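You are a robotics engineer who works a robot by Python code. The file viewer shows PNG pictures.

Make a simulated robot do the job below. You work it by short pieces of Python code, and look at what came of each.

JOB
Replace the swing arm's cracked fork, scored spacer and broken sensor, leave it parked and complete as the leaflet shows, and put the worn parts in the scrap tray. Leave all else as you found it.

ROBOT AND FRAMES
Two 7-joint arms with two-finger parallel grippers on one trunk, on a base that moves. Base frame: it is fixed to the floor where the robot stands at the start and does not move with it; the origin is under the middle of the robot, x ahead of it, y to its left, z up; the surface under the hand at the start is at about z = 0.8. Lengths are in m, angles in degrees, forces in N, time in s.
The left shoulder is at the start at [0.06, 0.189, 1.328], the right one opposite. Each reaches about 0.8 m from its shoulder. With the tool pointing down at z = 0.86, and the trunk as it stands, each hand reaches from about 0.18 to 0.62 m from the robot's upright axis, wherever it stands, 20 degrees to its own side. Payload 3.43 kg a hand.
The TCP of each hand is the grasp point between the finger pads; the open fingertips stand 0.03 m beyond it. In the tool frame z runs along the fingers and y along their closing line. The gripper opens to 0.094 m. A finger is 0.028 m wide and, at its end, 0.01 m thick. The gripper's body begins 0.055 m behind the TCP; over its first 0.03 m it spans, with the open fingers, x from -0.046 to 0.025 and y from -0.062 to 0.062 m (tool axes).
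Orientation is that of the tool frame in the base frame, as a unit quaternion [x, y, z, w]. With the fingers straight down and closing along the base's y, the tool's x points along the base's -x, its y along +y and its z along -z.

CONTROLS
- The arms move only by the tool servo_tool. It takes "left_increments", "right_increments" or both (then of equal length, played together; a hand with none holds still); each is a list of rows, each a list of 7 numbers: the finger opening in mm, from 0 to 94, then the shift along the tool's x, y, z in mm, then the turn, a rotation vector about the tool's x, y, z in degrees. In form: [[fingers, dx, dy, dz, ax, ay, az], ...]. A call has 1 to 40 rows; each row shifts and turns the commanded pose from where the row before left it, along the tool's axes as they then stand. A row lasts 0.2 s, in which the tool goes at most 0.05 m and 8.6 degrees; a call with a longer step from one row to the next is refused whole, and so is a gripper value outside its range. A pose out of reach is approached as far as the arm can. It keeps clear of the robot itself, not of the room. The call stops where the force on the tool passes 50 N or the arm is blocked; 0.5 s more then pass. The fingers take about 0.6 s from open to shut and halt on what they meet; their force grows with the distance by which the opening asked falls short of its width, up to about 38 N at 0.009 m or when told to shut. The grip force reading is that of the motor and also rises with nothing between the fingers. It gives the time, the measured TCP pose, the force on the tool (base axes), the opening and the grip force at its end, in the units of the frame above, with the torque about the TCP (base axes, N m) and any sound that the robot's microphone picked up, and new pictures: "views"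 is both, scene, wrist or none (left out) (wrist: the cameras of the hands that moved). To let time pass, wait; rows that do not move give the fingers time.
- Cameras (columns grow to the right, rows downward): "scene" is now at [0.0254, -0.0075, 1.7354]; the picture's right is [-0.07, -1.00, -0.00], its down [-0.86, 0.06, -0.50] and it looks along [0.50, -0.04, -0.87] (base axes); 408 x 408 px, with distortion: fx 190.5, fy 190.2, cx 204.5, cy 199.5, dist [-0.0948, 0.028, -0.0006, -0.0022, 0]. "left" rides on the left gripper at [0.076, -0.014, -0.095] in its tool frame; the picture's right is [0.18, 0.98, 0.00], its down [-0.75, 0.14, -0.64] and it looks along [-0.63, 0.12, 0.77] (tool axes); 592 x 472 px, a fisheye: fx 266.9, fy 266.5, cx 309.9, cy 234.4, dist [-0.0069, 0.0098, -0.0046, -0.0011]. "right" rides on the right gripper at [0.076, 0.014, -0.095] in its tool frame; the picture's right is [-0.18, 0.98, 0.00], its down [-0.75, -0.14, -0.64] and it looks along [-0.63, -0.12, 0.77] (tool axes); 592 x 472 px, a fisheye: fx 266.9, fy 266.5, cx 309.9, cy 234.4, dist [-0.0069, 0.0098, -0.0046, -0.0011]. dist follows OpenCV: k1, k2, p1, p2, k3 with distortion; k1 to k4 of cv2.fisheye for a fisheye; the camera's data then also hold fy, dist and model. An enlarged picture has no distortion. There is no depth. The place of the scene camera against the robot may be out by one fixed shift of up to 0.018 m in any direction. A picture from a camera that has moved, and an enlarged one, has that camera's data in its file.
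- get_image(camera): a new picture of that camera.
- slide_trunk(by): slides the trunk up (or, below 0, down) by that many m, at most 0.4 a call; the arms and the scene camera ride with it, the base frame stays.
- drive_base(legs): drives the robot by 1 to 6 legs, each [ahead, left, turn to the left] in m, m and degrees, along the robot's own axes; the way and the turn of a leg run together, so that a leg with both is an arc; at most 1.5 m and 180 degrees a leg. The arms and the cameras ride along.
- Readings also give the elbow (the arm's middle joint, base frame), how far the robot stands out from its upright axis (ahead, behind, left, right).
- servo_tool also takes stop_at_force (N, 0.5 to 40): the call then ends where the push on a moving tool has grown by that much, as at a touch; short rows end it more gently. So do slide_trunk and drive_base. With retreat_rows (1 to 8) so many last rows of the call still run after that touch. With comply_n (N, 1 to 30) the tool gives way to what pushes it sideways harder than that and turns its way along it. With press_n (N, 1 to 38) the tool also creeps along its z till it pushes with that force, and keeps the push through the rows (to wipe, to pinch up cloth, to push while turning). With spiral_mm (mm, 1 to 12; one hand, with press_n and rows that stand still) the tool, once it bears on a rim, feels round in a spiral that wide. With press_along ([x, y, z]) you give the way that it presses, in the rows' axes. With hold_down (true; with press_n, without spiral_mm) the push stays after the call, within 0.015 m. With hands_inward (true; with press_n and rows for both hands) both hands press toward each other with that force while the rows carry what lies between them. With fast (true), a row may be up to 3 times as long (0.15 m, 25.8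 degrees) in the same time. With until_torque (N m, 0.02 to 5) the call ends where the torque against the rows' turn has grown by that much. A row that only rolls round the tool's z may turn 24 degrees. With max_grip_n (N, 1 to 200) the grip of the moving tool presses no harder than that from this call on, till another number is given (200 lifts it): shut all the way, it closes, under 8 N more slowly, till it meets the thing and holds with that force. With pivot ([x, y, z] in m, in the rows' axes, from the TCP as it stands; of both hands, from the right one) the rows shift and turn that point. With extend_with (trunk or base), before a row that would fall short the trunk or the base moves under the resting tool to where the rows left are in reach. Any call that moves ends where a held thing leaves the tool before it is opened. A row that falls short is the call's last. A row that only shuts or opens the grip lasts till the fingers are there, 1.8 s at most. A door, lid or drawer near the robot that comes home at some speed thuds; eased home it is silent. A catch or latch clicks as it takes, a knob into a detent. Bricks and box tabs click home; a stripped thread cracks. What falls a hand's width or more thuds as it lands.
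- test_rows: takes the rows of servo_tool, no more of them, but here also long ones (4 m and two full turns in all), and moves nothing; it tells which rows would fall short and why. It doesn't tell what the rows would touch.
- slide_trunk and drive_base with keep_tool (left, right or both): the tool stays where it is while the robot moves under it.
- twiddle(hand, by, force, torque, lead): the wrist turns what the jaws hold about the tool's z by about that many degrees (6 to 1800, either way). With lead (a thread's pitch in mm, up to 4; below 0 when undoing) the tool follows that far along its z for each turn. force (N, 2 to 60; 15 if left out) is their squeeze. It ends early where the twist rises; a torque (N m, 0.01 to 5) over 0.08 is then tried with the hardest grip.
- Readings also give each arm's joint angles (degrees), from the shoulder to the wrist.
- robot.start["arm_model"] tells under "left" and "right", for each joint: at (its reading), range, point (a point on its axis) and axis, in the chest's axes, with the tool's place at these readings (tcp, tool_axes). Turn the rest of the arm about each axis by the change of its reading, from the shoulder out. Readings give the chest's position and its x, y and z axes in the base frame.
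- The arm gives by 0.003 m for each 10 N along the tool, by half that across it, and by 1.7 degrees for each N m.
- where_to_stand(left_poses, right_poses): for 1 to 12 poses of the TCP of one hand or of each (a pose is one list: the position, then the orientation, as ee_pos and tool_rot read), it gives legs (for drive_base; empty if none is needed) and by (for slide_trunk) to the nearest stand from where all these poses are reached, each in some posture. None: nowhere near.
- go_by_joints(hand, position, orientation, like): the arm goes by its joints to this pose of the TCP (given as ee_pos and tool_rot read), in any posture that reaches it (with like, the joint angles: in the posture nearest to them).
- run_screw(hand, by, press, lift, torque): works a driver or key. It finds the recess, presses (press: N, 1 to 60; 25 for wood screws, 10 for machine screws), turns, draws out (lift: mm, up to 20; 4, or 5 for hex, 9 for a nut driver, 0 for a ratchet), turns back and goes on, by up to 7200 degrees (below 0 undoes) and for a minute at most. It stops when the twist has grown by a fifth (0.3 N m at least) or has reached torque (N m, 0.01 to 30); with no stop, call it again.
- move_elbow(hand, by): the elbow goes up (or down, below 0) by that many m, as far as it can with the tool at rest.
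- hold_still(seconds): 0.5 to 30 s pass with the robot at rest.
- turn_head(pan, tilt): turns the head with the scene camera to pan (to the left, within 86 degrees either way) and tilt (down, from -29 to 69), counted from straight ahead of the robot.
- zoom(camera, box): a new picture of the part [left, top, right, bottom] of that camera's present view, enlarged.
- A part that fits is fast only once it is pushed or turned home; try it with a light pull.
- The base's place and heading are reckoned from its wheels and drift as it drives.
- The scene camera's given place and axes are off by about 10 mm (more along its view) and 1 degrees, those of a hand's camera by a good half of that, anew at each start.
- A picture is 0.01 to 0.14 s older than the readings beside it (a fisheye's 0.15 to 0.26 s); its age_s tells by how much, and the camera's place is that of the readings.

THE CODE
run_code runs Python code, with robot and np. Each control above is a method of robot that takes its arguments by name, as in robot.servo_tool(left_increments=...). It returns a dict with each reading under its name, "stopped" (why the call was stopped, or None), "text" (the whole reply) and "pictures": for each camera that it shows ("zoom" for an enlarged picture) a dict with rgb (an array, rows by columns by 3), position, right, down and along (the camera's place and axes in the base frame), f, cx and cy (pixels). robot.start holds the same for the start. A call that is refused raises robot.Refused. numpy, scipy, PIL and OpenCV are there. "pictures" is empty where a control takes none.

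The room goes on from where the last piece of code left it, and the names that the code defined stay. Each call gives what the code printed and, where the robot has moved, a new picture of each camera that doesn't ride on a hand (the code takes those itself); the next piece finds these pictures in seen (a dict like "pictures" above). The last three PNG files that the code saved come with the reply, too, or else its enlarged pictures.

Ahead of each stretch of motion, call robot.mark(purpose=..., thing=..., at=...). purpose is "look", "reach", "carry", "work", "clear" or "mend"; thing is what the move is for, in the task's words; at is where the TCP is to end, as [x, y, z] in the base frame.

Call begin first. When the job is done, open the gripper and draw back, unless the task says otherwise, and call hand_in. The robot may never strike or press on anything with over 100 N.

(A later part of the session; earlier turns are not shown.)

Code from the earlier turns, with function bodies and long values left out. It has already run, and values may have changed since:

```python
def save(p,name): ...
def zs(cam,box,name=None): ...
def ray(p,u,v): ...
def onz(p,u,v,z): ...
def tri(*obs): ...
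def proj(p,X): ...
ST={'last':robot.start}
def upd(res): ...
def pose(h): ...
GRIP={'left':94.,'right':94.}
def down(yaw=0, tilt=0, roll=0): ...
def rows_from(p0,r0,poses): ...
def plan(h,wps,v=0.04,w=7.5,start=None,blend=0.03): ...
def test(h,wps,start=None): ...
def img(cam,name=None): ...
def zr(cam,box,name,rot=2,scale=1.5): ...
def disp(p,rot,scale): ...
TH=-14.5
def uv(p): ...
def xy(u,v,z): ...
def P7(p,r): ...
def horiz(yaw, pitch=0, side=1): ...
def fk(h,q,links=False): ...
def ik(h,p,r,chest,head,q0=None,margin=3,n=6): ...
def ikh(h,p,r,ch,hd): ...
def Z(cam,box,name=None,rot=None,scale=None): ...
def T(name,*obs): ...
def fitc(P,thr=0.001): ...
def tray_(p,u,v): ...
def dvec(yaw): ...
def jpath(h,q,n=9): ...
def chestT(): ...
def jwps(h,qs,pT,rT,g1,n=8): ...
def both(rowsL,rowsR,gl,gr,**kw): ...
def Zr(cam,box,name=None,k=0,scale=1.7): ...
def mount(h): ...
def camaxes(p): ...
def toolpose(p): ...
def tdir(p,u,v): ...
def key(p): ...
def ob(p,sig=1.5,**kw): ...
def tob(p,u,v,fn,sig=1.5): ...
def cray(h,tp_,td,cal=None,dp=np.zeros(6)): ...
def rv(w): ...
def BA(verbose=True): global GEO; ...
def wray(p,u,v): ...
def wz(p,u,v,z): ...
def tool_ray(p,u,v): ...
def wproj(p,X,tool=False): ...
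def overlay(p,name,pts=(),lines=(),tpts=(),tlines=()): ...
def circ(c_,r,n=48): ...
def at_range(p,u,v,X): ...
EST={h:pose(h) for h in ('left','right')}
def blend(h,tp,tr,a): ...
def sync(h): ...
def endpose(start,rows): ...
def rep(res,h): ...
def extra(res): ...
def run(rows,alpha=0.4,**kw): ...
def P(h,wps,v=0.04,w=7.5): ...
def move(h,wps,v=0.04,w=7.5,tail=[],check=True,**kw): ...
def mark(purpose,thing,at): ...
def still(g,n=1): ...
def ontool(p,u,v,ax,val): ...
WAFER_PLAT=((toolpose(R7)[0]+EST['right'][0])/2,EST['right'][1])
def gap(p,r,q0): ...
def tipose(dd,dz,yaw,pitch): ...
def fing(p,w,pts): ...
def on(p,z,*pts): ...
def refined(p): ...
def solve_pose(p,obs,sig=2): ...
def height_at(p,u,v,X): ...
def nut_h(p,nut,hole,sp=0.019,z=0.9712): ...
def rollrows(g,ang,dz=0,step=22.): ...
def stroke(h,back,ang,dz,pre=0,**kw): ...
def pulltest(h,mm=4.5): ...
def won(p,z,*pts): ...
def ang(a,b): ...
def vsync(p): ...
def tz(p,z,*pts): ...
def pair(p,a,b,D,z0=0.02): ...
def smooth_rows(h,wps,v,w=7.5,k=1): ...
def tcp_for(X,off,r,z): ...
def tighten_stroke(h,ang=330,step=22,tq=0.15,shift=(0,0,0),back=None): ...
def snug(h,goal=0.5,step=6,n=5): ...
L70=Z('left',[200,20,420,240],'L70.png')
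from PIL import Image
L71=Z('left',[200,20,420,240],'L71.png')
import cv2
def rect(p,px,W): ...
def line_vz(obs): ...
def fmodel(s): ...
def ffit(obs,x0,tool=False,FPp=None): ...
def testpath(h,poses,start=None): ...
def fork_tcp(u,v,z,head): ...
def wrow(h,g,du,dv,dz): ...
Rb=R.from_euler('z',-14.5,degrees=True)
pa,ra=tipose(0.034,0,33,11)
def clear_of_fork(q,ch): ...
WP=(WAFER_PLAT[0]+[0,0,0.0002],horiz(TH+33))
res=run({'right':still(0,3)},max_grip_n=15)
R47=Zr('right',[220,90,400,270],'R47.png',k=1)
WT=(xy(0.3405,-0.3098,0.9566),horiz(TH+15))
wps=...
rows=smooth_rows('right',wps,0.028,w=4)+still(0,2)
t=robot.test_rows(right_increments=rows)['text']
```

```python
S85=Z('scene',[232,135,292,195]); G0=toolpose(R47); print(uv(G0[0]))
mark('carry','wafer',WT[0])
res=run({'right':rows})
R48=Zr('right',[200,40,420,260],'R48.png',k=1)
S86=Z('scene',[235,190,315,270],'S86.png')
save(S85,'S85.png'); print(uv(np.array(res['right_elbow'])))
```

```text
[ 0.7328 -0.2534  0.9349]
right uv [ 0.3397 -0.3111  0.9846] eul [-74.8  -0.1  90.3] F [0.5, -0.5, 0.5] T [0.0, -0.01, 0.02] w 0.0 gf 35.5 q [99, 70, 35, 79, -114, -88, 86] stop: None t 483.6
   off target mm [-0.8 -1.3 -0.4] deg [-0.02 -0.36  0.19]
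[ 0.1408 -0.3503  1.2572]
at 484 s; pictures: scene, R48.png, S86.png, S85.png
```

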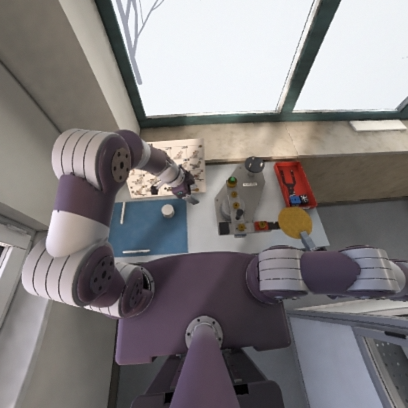

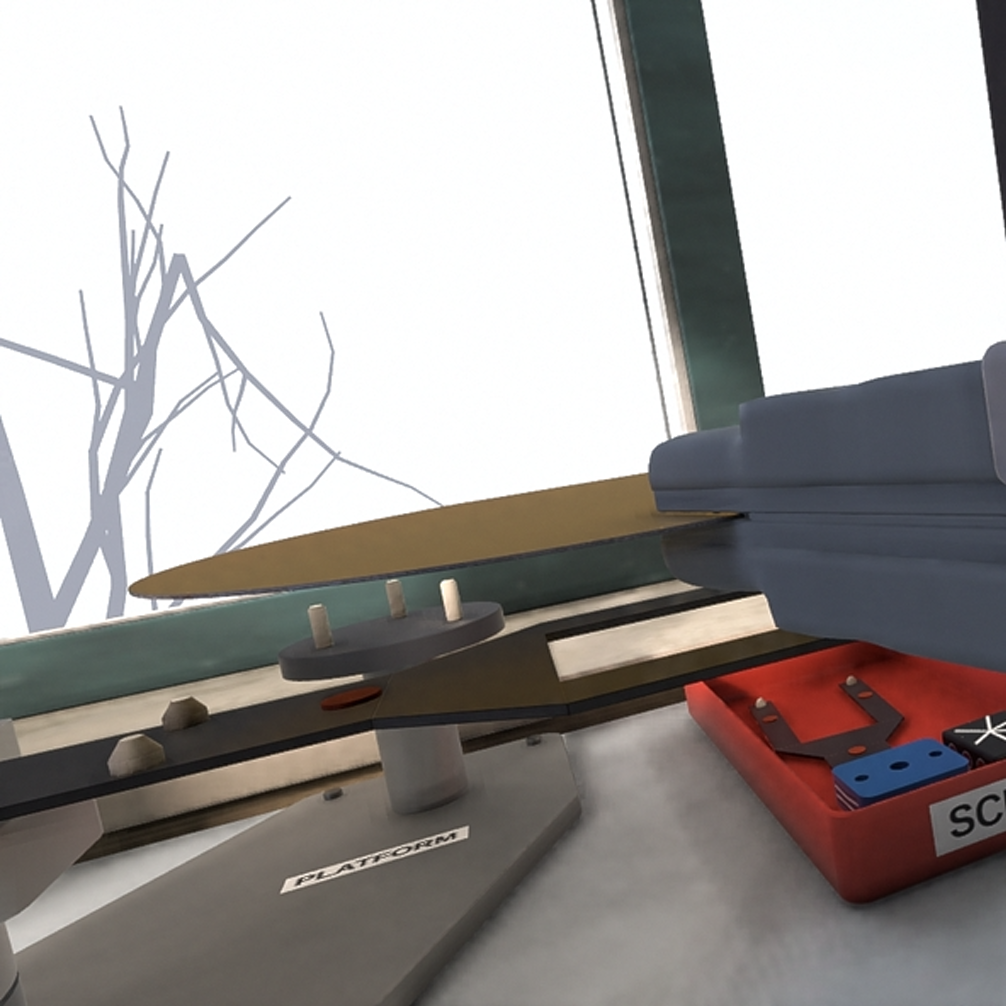

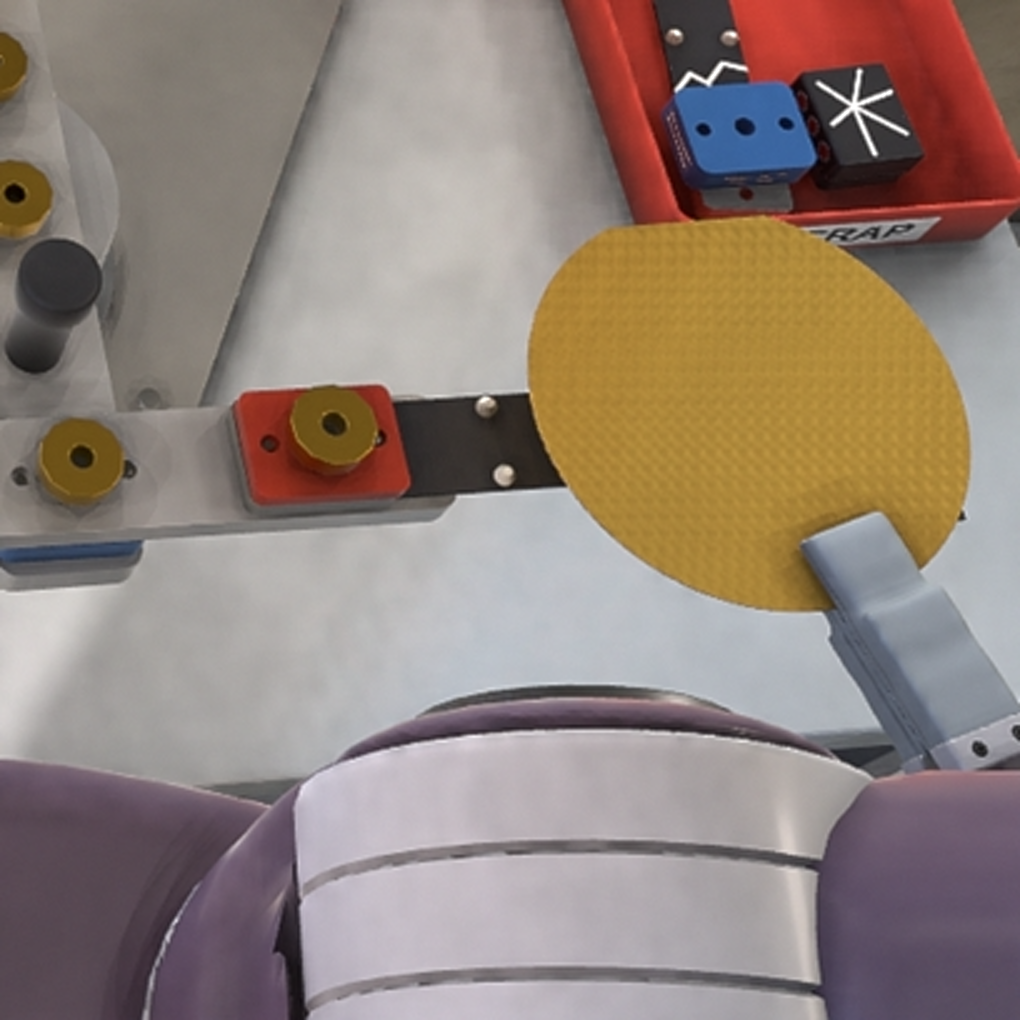

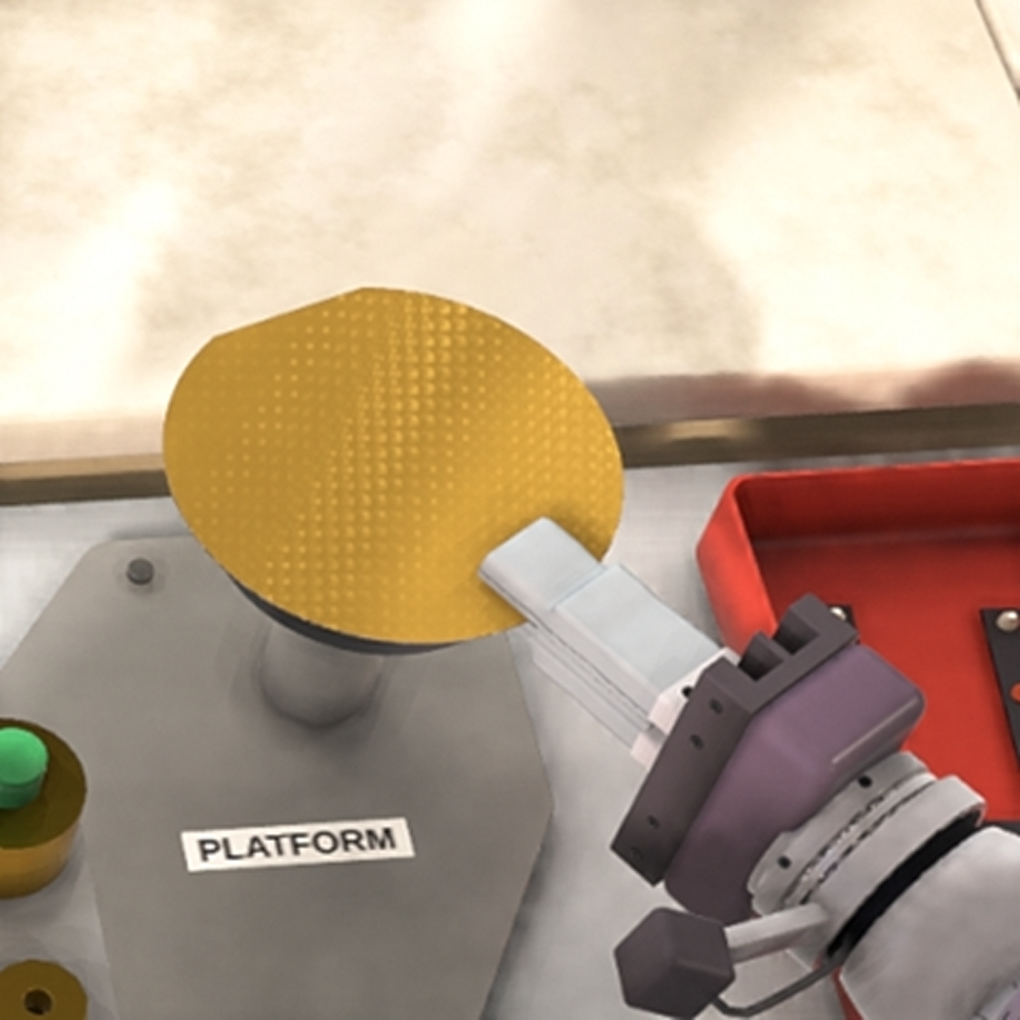

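```python
def wafer_fit(p,z,seed):
    a=p['rgb'].astype(float); m=((a[...,0]-a[...,2]>70)&(a[...,1]-a[...,2]>45)&(a[...,0]>110)).astype(np.uint8)
    n,lab=cv2.connectedComponents(cv2.morphologyEx(m,cv2.MORPH_OPEN,np.ones((5,5),np.uint8))); m=(lab==lab[seed[1],seed[0]]).astype(np.uint8)
    c=max(cv2.findContours(m,cv2.RETR_EXTERNAL,cv2.CHAIN_APPROX_NONE)[0],key=len)[::6,0]
    Pw=won(p,z,*[tuple(map(float,x)) for x in c])[:,:2]; return fitc(Pw,0.0008)
t,r_=toolpose(R48); print('tcp',uv(t),uv(EST['right'][0]))
for z in (0.983,0.985,0.987): print(z,wafer_fit(S86,z,(740,400)))
print('plat',wafer_fit(S85,0.9342,(380,450)))
print('pins',won(S86,0.9606,(487,404),(505,473)),'nut',won(S86,0.986,(335,424)),'tine corner',won(S86,0.9557,(966,519)))
```

```text
tcp [ 0.3401 -0.3114  0.9842] [ 0.3402 -0.3103  0.9848]
0.983 (array([ 0.4188, -0.2906,  0.0751]), np.float64(0.0003382921639005082))
0.985 (array([ 0.418 , -0.2895,  0.0749]), np.float64(0.0003373289749566896))
0.987 (array([ 0.4173, -0.2884,  0.0747]), np.float64(0.0003363656786664615))
plat (array([ 0.8015, -0.2089,  0.0755]), np.float64(0.0003078447498860021))
pins [[ 0.4327 -0.2093  0.9606]
 [ 0.4065 -0.2088  0.9606]] nut [[ 0.4201 -0.1437  0.986 ]] tine corner [[ 0.3785 -0.3691  0.9557]]
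at 484 s; pictures: none, as the robot has not moved
```

```python
WT=(xy(0.3409,-0.3094,0.9566),horiz(TH+15))
res=move('right',[(WT[0]+[0,0,0.008],WT[1],0)],v=0.006,tail=still(0,2))
R49=Zr('right',[200,40,420,260],'R49.png',k=1)
S87=Z('scene',[235,190,315,270],'S87.png')
t,r_=toolpose(R49); print(uv(t)); print(wafer_fit(S87,uv(t)[2]+0.0005,(720,420)))
```

```text
right uv [ 0.3394 -0.3099  0.9637] eul [-74.8  -0.1  90.3] F [-0.4, -1.1, -0.9] T [0.03, 0.04, 0.01] w 0.0 gf 35.8 q [99, 74, 34, 75, -114, -88, 86] stop: None t 485.1
   off target mm [-1.5 -0.5 -0.9] deg [-0.02 -0.36  0.19]
[ 0.34   -0.3099  0.963 ]
(array([ 0.4186, -0.2891,  0.0751]), np.float64(0.00034739317852824914))
at 485 s; pictures: scene, R49.png, S87.png
```

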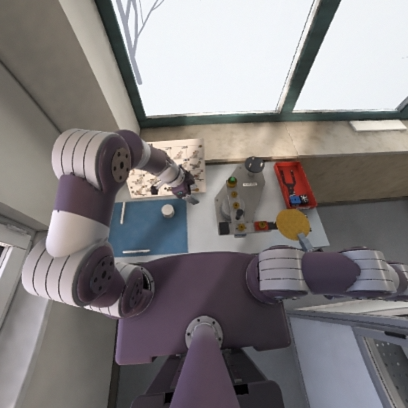

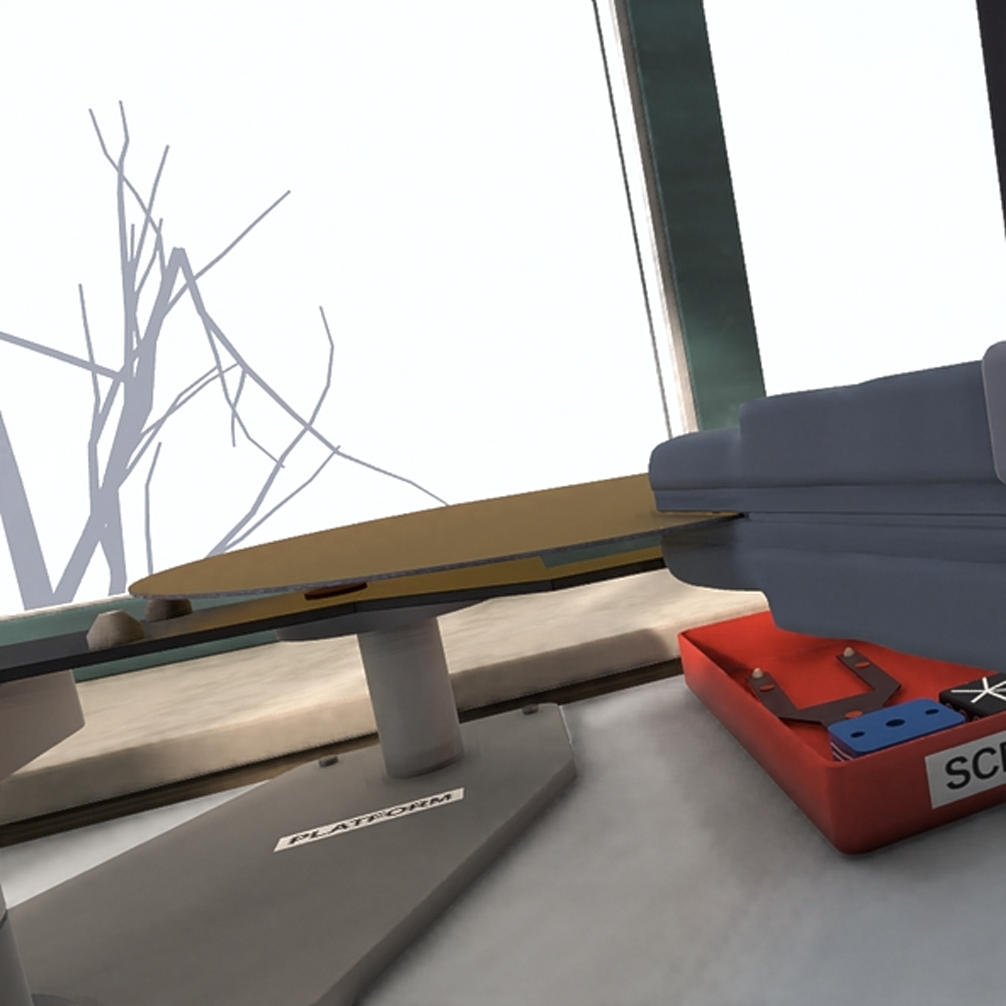

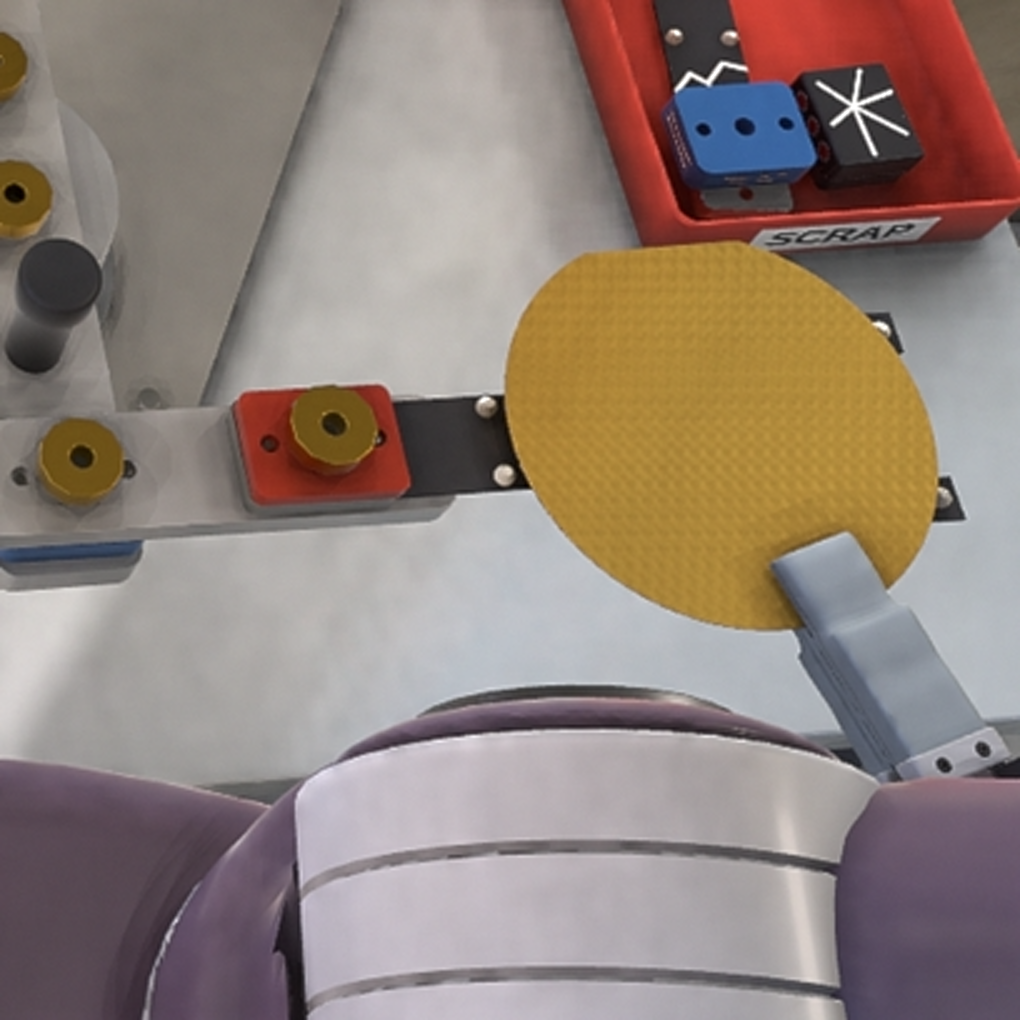

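```python
pins=np.r_[won(S87,0.9606,(487,404),(505,473)),won(S87,0.959,(884,326),(946,495))]; nest=fitc(pins[:,:2])[0]; print(pins,nest)
wc=wafer_fit(S87,0.9640,(720,420))[0]; e=(nest[:2]-wc[:2])*1000; print(wc,e)
assert np.linalg.norm(e)<2.5
z0=pose('right')[0][2]
rows=[wrow('right',0,0.7*e[0],0.7*e[1],-0.8)]+[wrow('right',0,0,0,-1.0)]*6+still(0,2)
res=run({'right':rows},stop_at_force=2.5)
R50=Zr('right',[200,40,420,260],'R50.png',k=1)
S88=Z('scene',[235,190,315,270],'S88.png')
t,r_=toolpose(R50); print(uv(t)); print(wafer_fit(S88,0.9575,(720,420)))
```

```text
[[ 0.4328 -0.2094  0.9606]
 [ 0.4065 -0.2089  0.9606]
 [ 0.4521 -0.3639  0.959 ]
 [ 0.3868 -0.3633  0.959 ]] [ 0.42   -0.2893  0.0812]
[ 0.4184 -0.2888  0.0751] [ 1.6391 -0.4801]
right uv [ 0.3415 -0.3116  0.9573] eul [-74.8  -0.1  90.3] F [-1.1, -0.4, 0.4] T [0.02, 0.02, 0.01] w 0.0 gf 36.0 q [99, 76, 34, 74, -114, -89, 86] stop: None t 487.1
   off target mm [ 0.1 -1.7 -0.1] deg [-0.01 -0.22  0.11]
[ 0.3422 -0.3116  0.9576]
(array([ 0.4204, -0.2895,  0.0749]), np.float64(0.0003279970957083267))
at 487 s; pictures: scene, R50.png, S88.png
```

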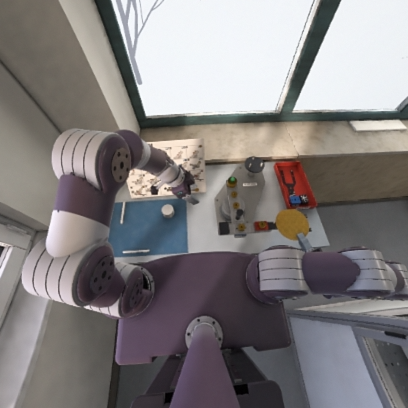

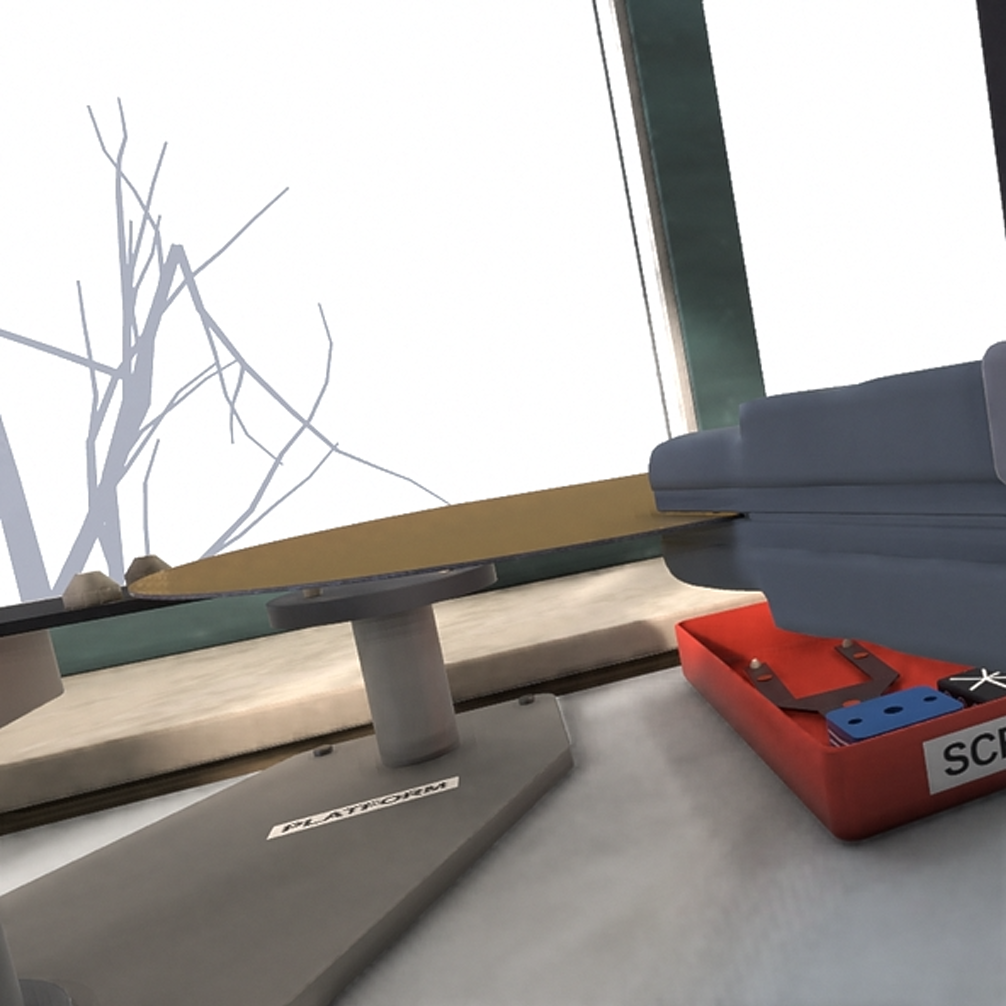

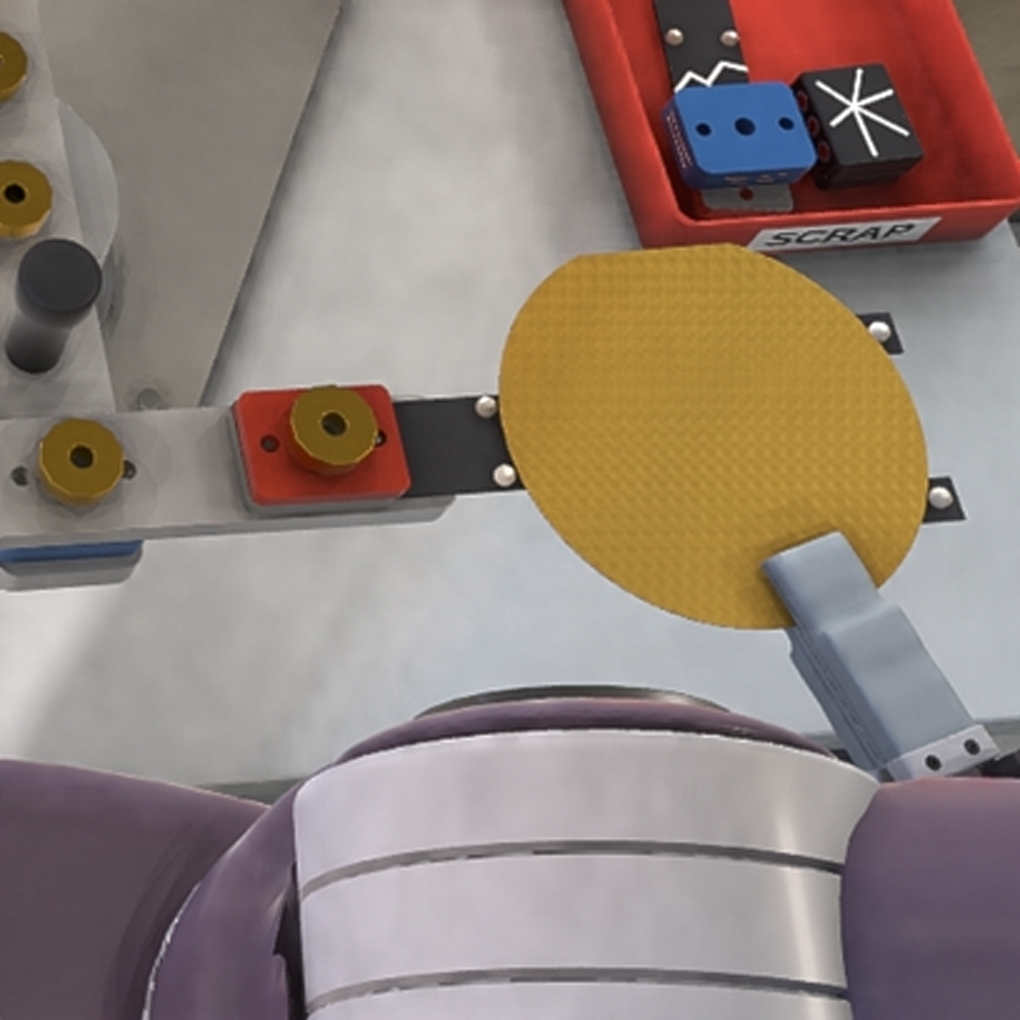

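```python
print('foot',won(L70,0.01,(876,288)),won(L71,0.01,(785,220)))
res=ST['last']; p_,A,pts=fk('right',res['right_joint angles'],True); print([uv(np.array(res['chest position'])+Rb.apply(x)).round(3).tolist() for x in pts[3:]],res['stands out'])
S89=Z('scene',[248,220,408,380],'S89.png')
```

```text
foot [[ 0.0081 -0.4981  0.01  ]] [[ 0.0124 -0.5015  0.01  ]]
[[0.145, -0.348, 1.231], [0.141, -0.376, 1.142], [0.143, -0.364, 0.959], [0.21, -0.345, 0.959]] [0.441, 0.248, 0.267, 0.56]
at 487 s; pictures: S89.png
```

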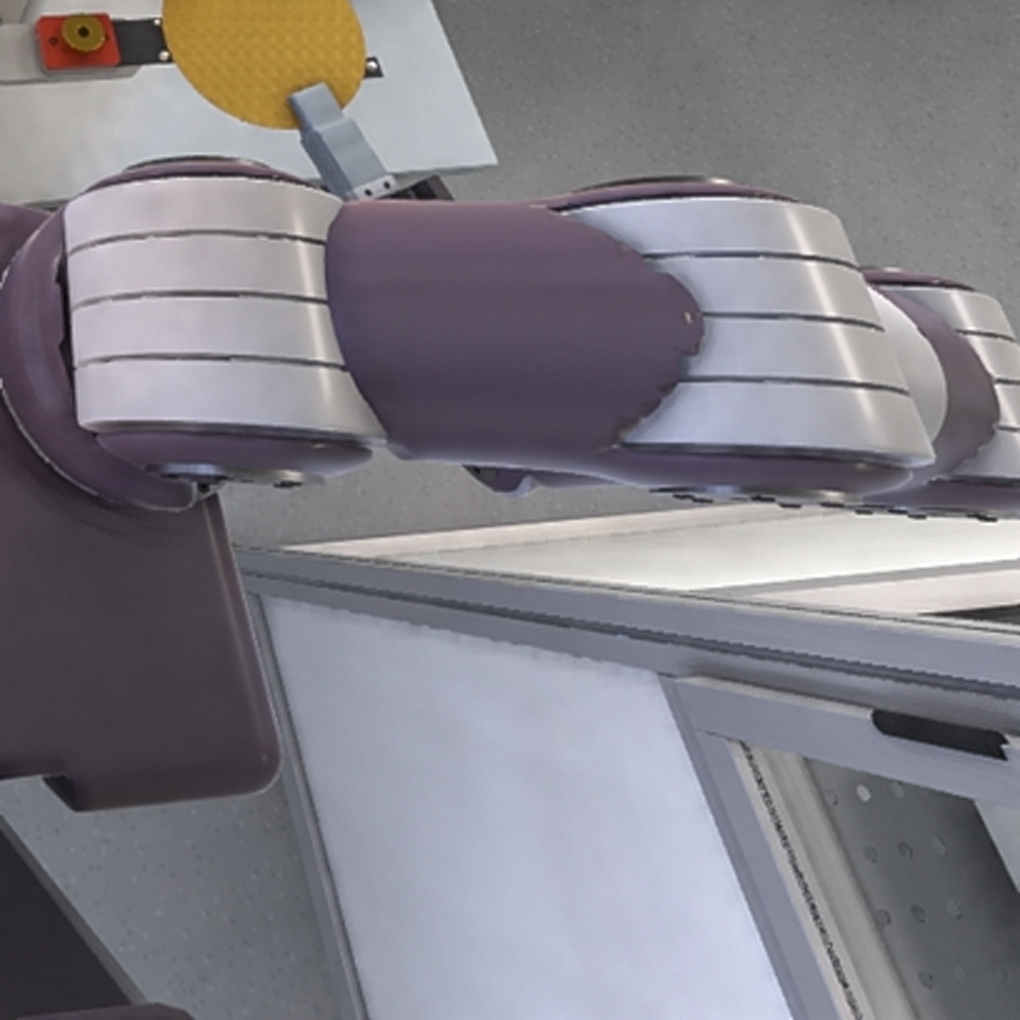

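```python
mark('clear','wafer',xy(0.30,-0.315,1.09))
res=run({'right':still(16,3)})
p0_=EST['right'][0]; rr=EST['right'][1]; back=-rr.apply([0,0,1.0])
rows=smooth_rows('right',[(p0_+back*0.044,rr,16,0.011),(p0_+back*0.048+[0,0,0.05],rr,30,0.025),(xy(0.30,-0.315,1.09),rr,60,0.03)],0.03)+still(60,2)
t=robot.test_rows(right_increments=rows)['text']; print(len(rows),t); assert t.startswith('every')
res=run({'right':rows},max_grip_n=200)
S90=Z('scene',[235,190,315,270],'S90.png')
S91=Z('scene',[200,140,330,270],'S91.png')
R51=Zr('right',[120,10,420,310],'R51.png',k=1)
print(wafer_fit(S90,0.9572,(720,420)),uv(np.array(res['right_elbow'])))
```

```text
right uv [ 0.3418 -0.3116  0.9574] eul [-74.8  -0.   90.2] F [0.0, -0.2, 0.7] T [0.01, 0.01, 0.03] w 0.0159 gf 0.0 q [99, 76, 34, 74, -114, -89, 86] stop: None t 488.1
   off target mm [ 0.3 -1.   0. ] deg [0.07 0.01 0.07]
14 every row is in reach
right uv [ 0.2993 -0.3135  1.0895] eul [-74.8   0.2  90. ] F [-0.3, -0.4, 0.7] T [0.01, 0.02, 0.02] w 0.0599 gf 0.1 q [106, 50, 35, 95, -122, -90, 90] stop: None t 491.9
   off target mm [-0.7  1.5 -0.5] deg [0.21 0.29 0.04]
(array([ 0.4205, -0.2893,  0.0747]), np.float64(0.00013260136557839697)) [ 0.1113 -0.3313  1.363 ]
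at 492 s; pictures: scene, S90.png, S91.png, R51.png
```

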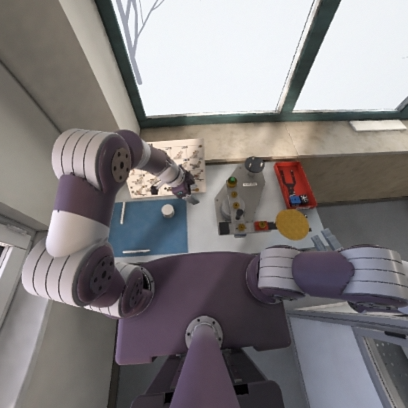

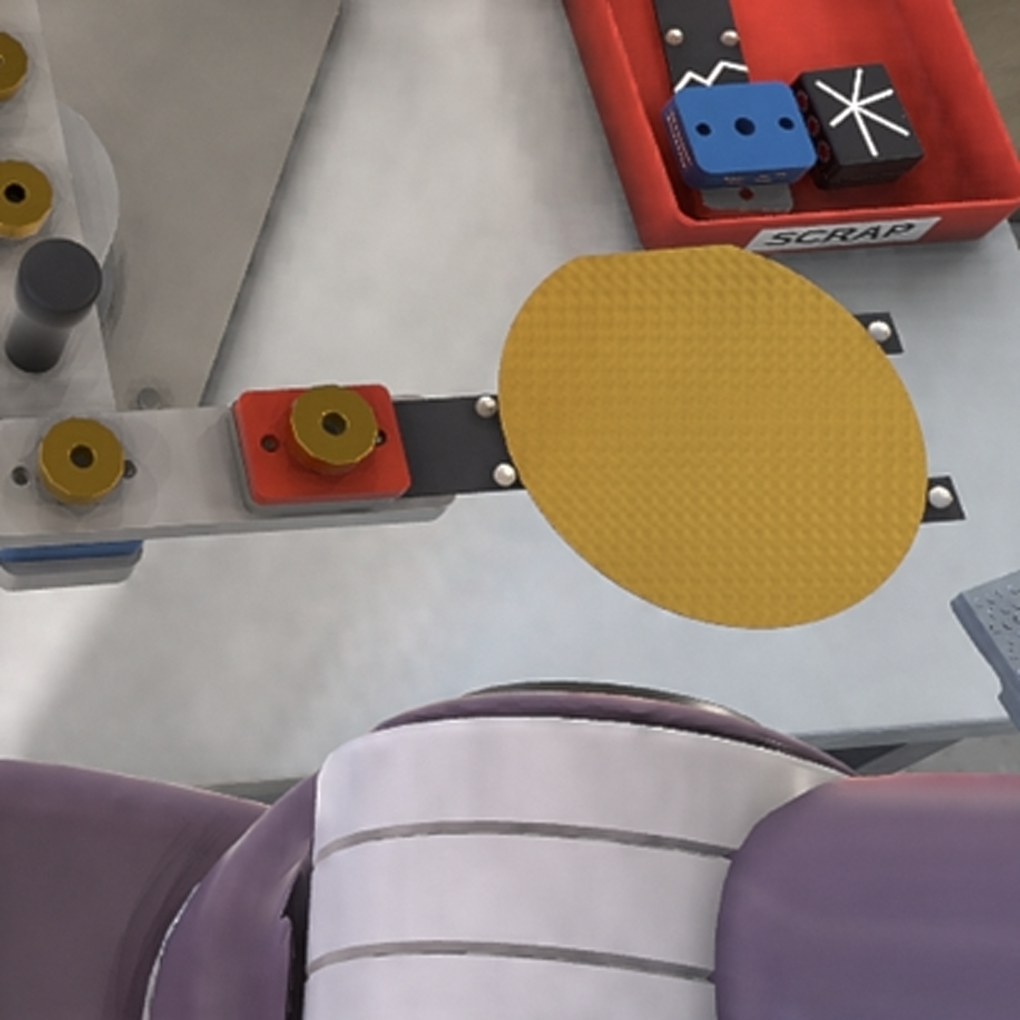

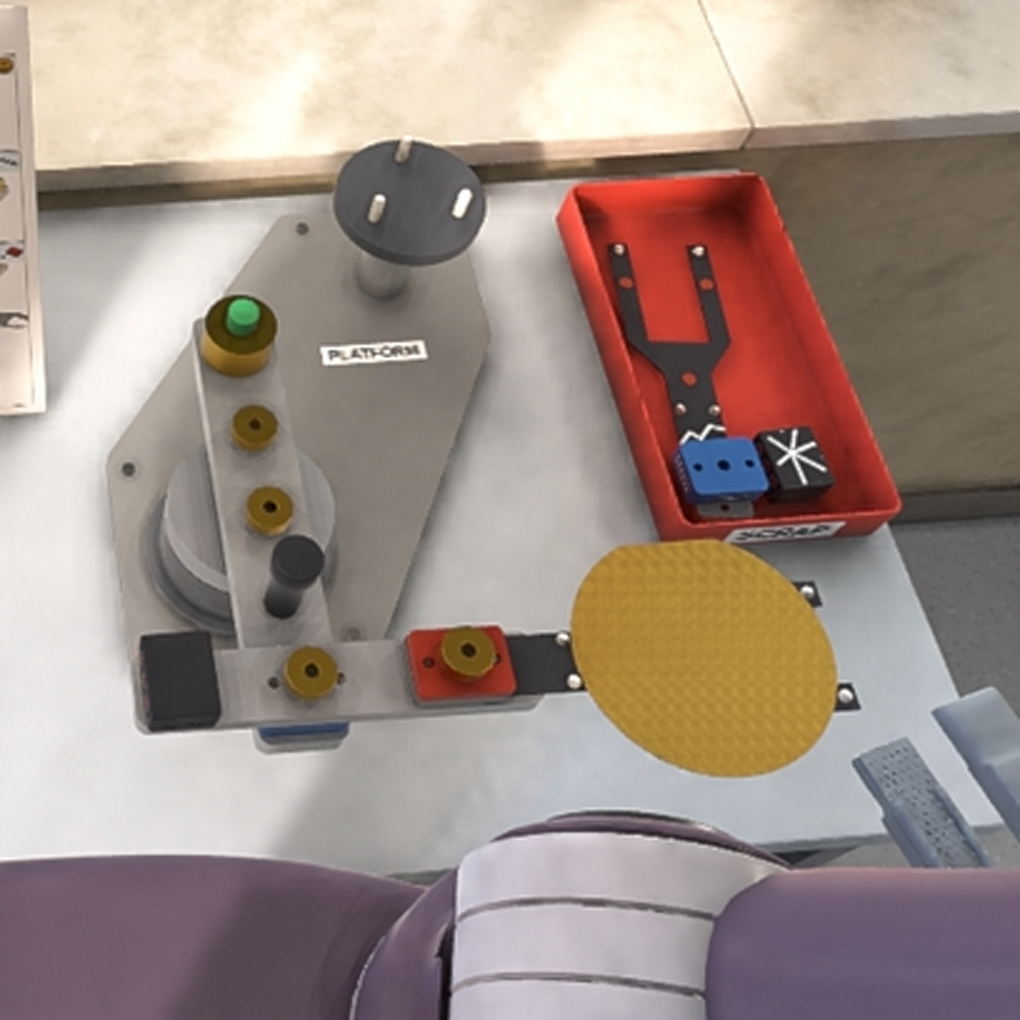

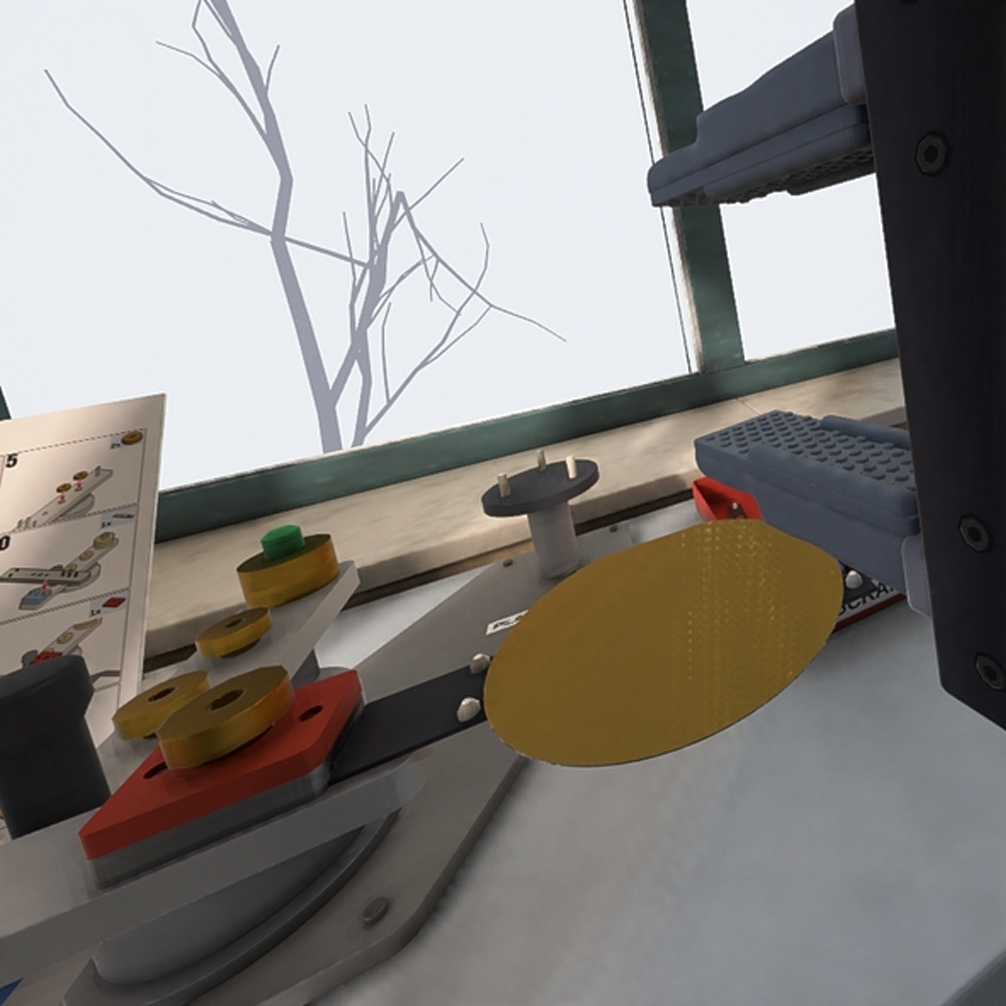

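```python
S92=Z('scene',[60,130,220,290],'S92.png')
p=img('left'); Image.fromarray(p['rgb'][::-1,::-1]).resize((1184,944),Image.BICUBIC).save('Lf.png')
C2=xy(0.74,0.33,0.87)
cands=[(k,round(p['f'])) for k,p in list(globals().items()) if isinstance(p,dict) and 'rgb' in p and 'position' in p and p['position'][2]>1.5 and 0<proj(p,C2)[0]<p['rgb'].shape[1] and 0<proj(p,C2)[1]<p['rgb'].shape[0]]
print(cands)
best=max(cands,key=lambda x:x[1])[0]; save(globals()[best],'leaf.png')
print('handle',won(S91,0.99,(298,556)),'nut2',won(S91,0.94,(270,507)),'mid',won(S91,0.968,(311,670)),'fork nut',won(S91,0.986,(468,650)))
```

```text
[('S0', 190), ('s1', 954), ('s2', 892), ('s2d', 2230), ('p0', 190), ('S10', 1415), ('S70', 911), ('S72', 1106), ('S92', 1144)]
handle [[ 0.4832 -0.0575  0.99  ]] nut2 [[ 0.541  -0.0582  0.94  ]] mid [[ 0.4221 -0.0581  0.968 ]] fork nut [[ 0.4204 -0.1431  0.986 ]]
at 492 s; pictures: S92.png, Lf.png, leaf.png
```

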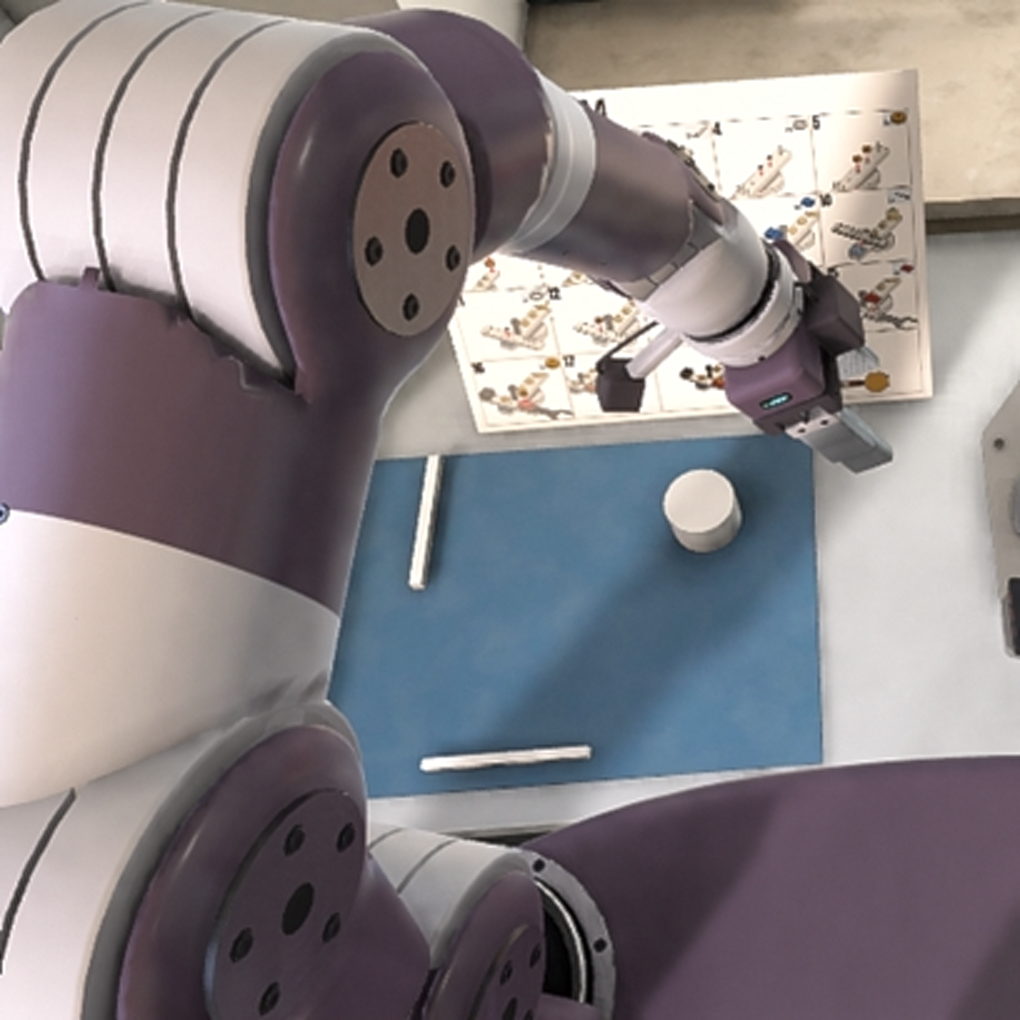

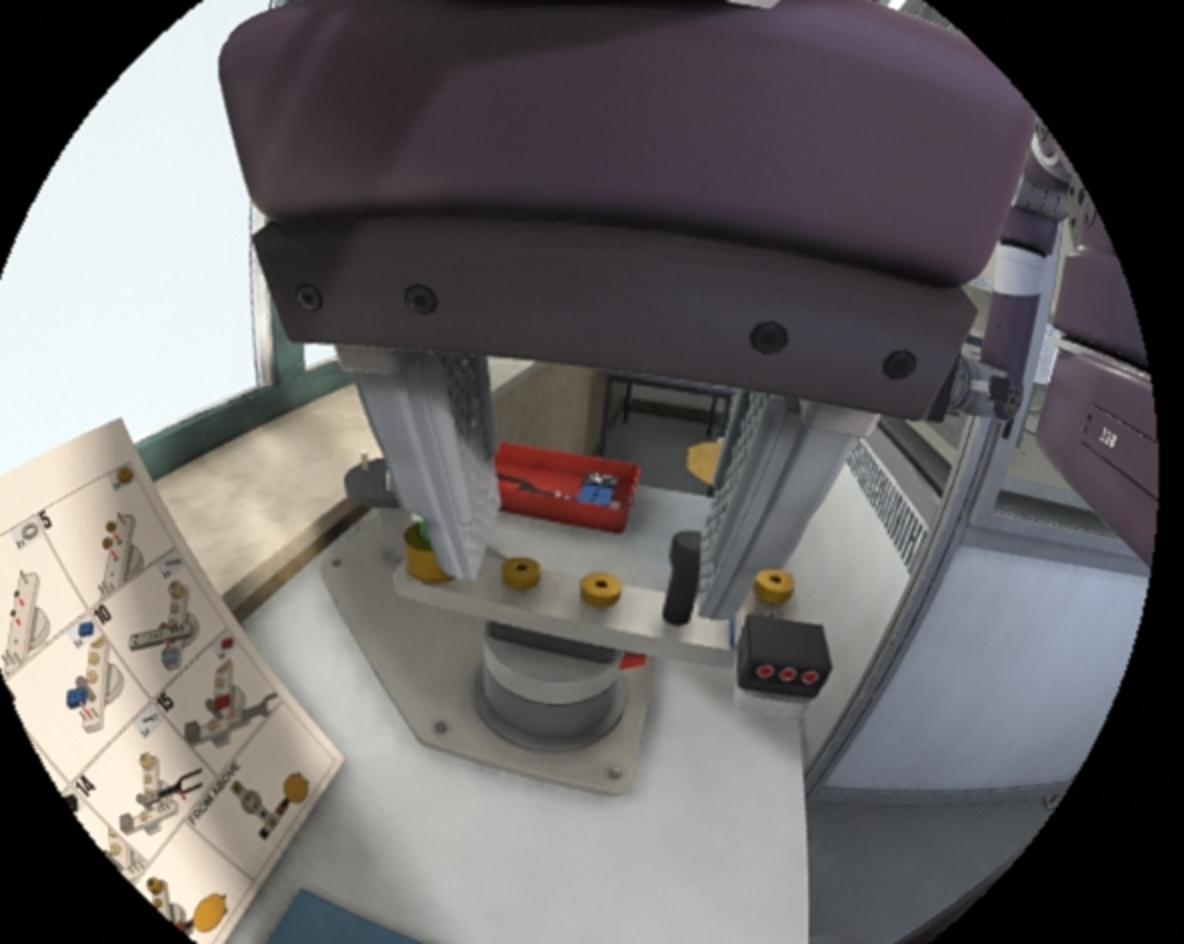

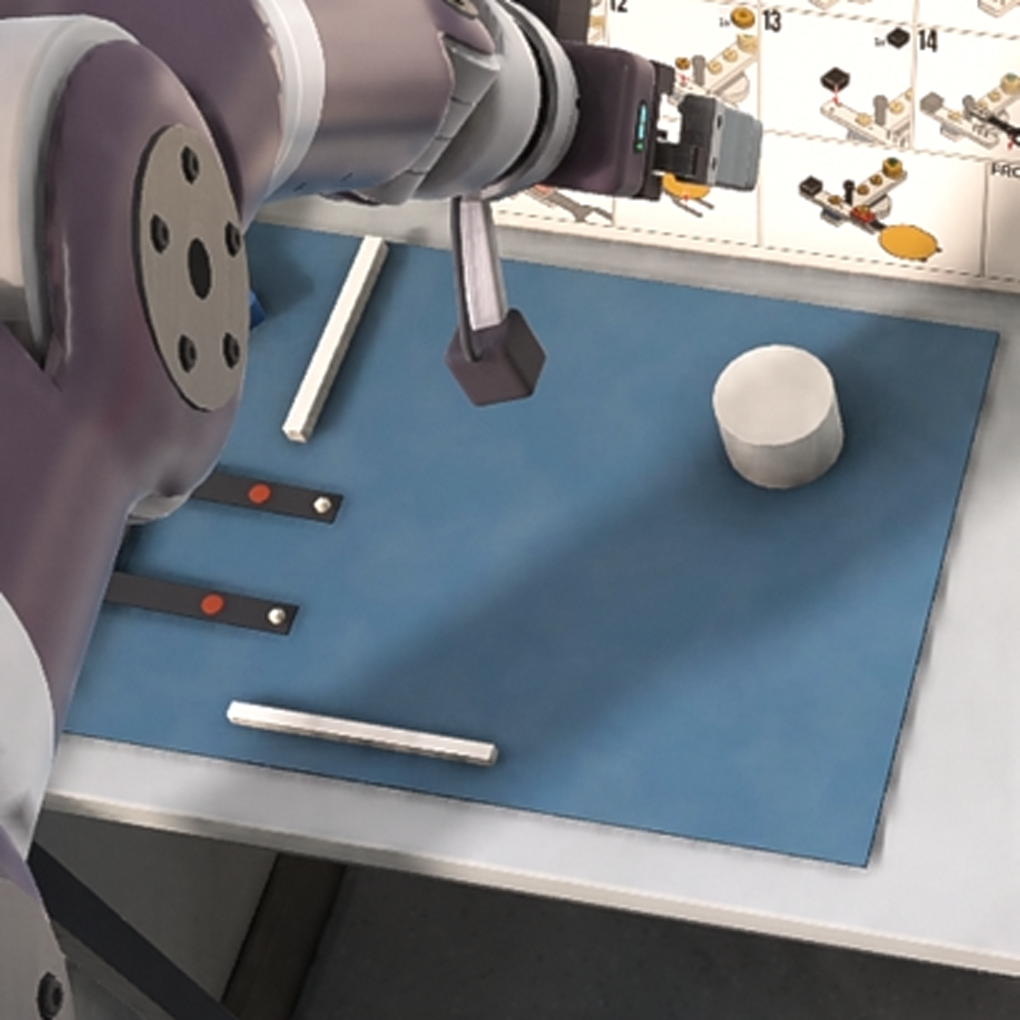

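Request:
hand_in()

```text
Handed in.
```

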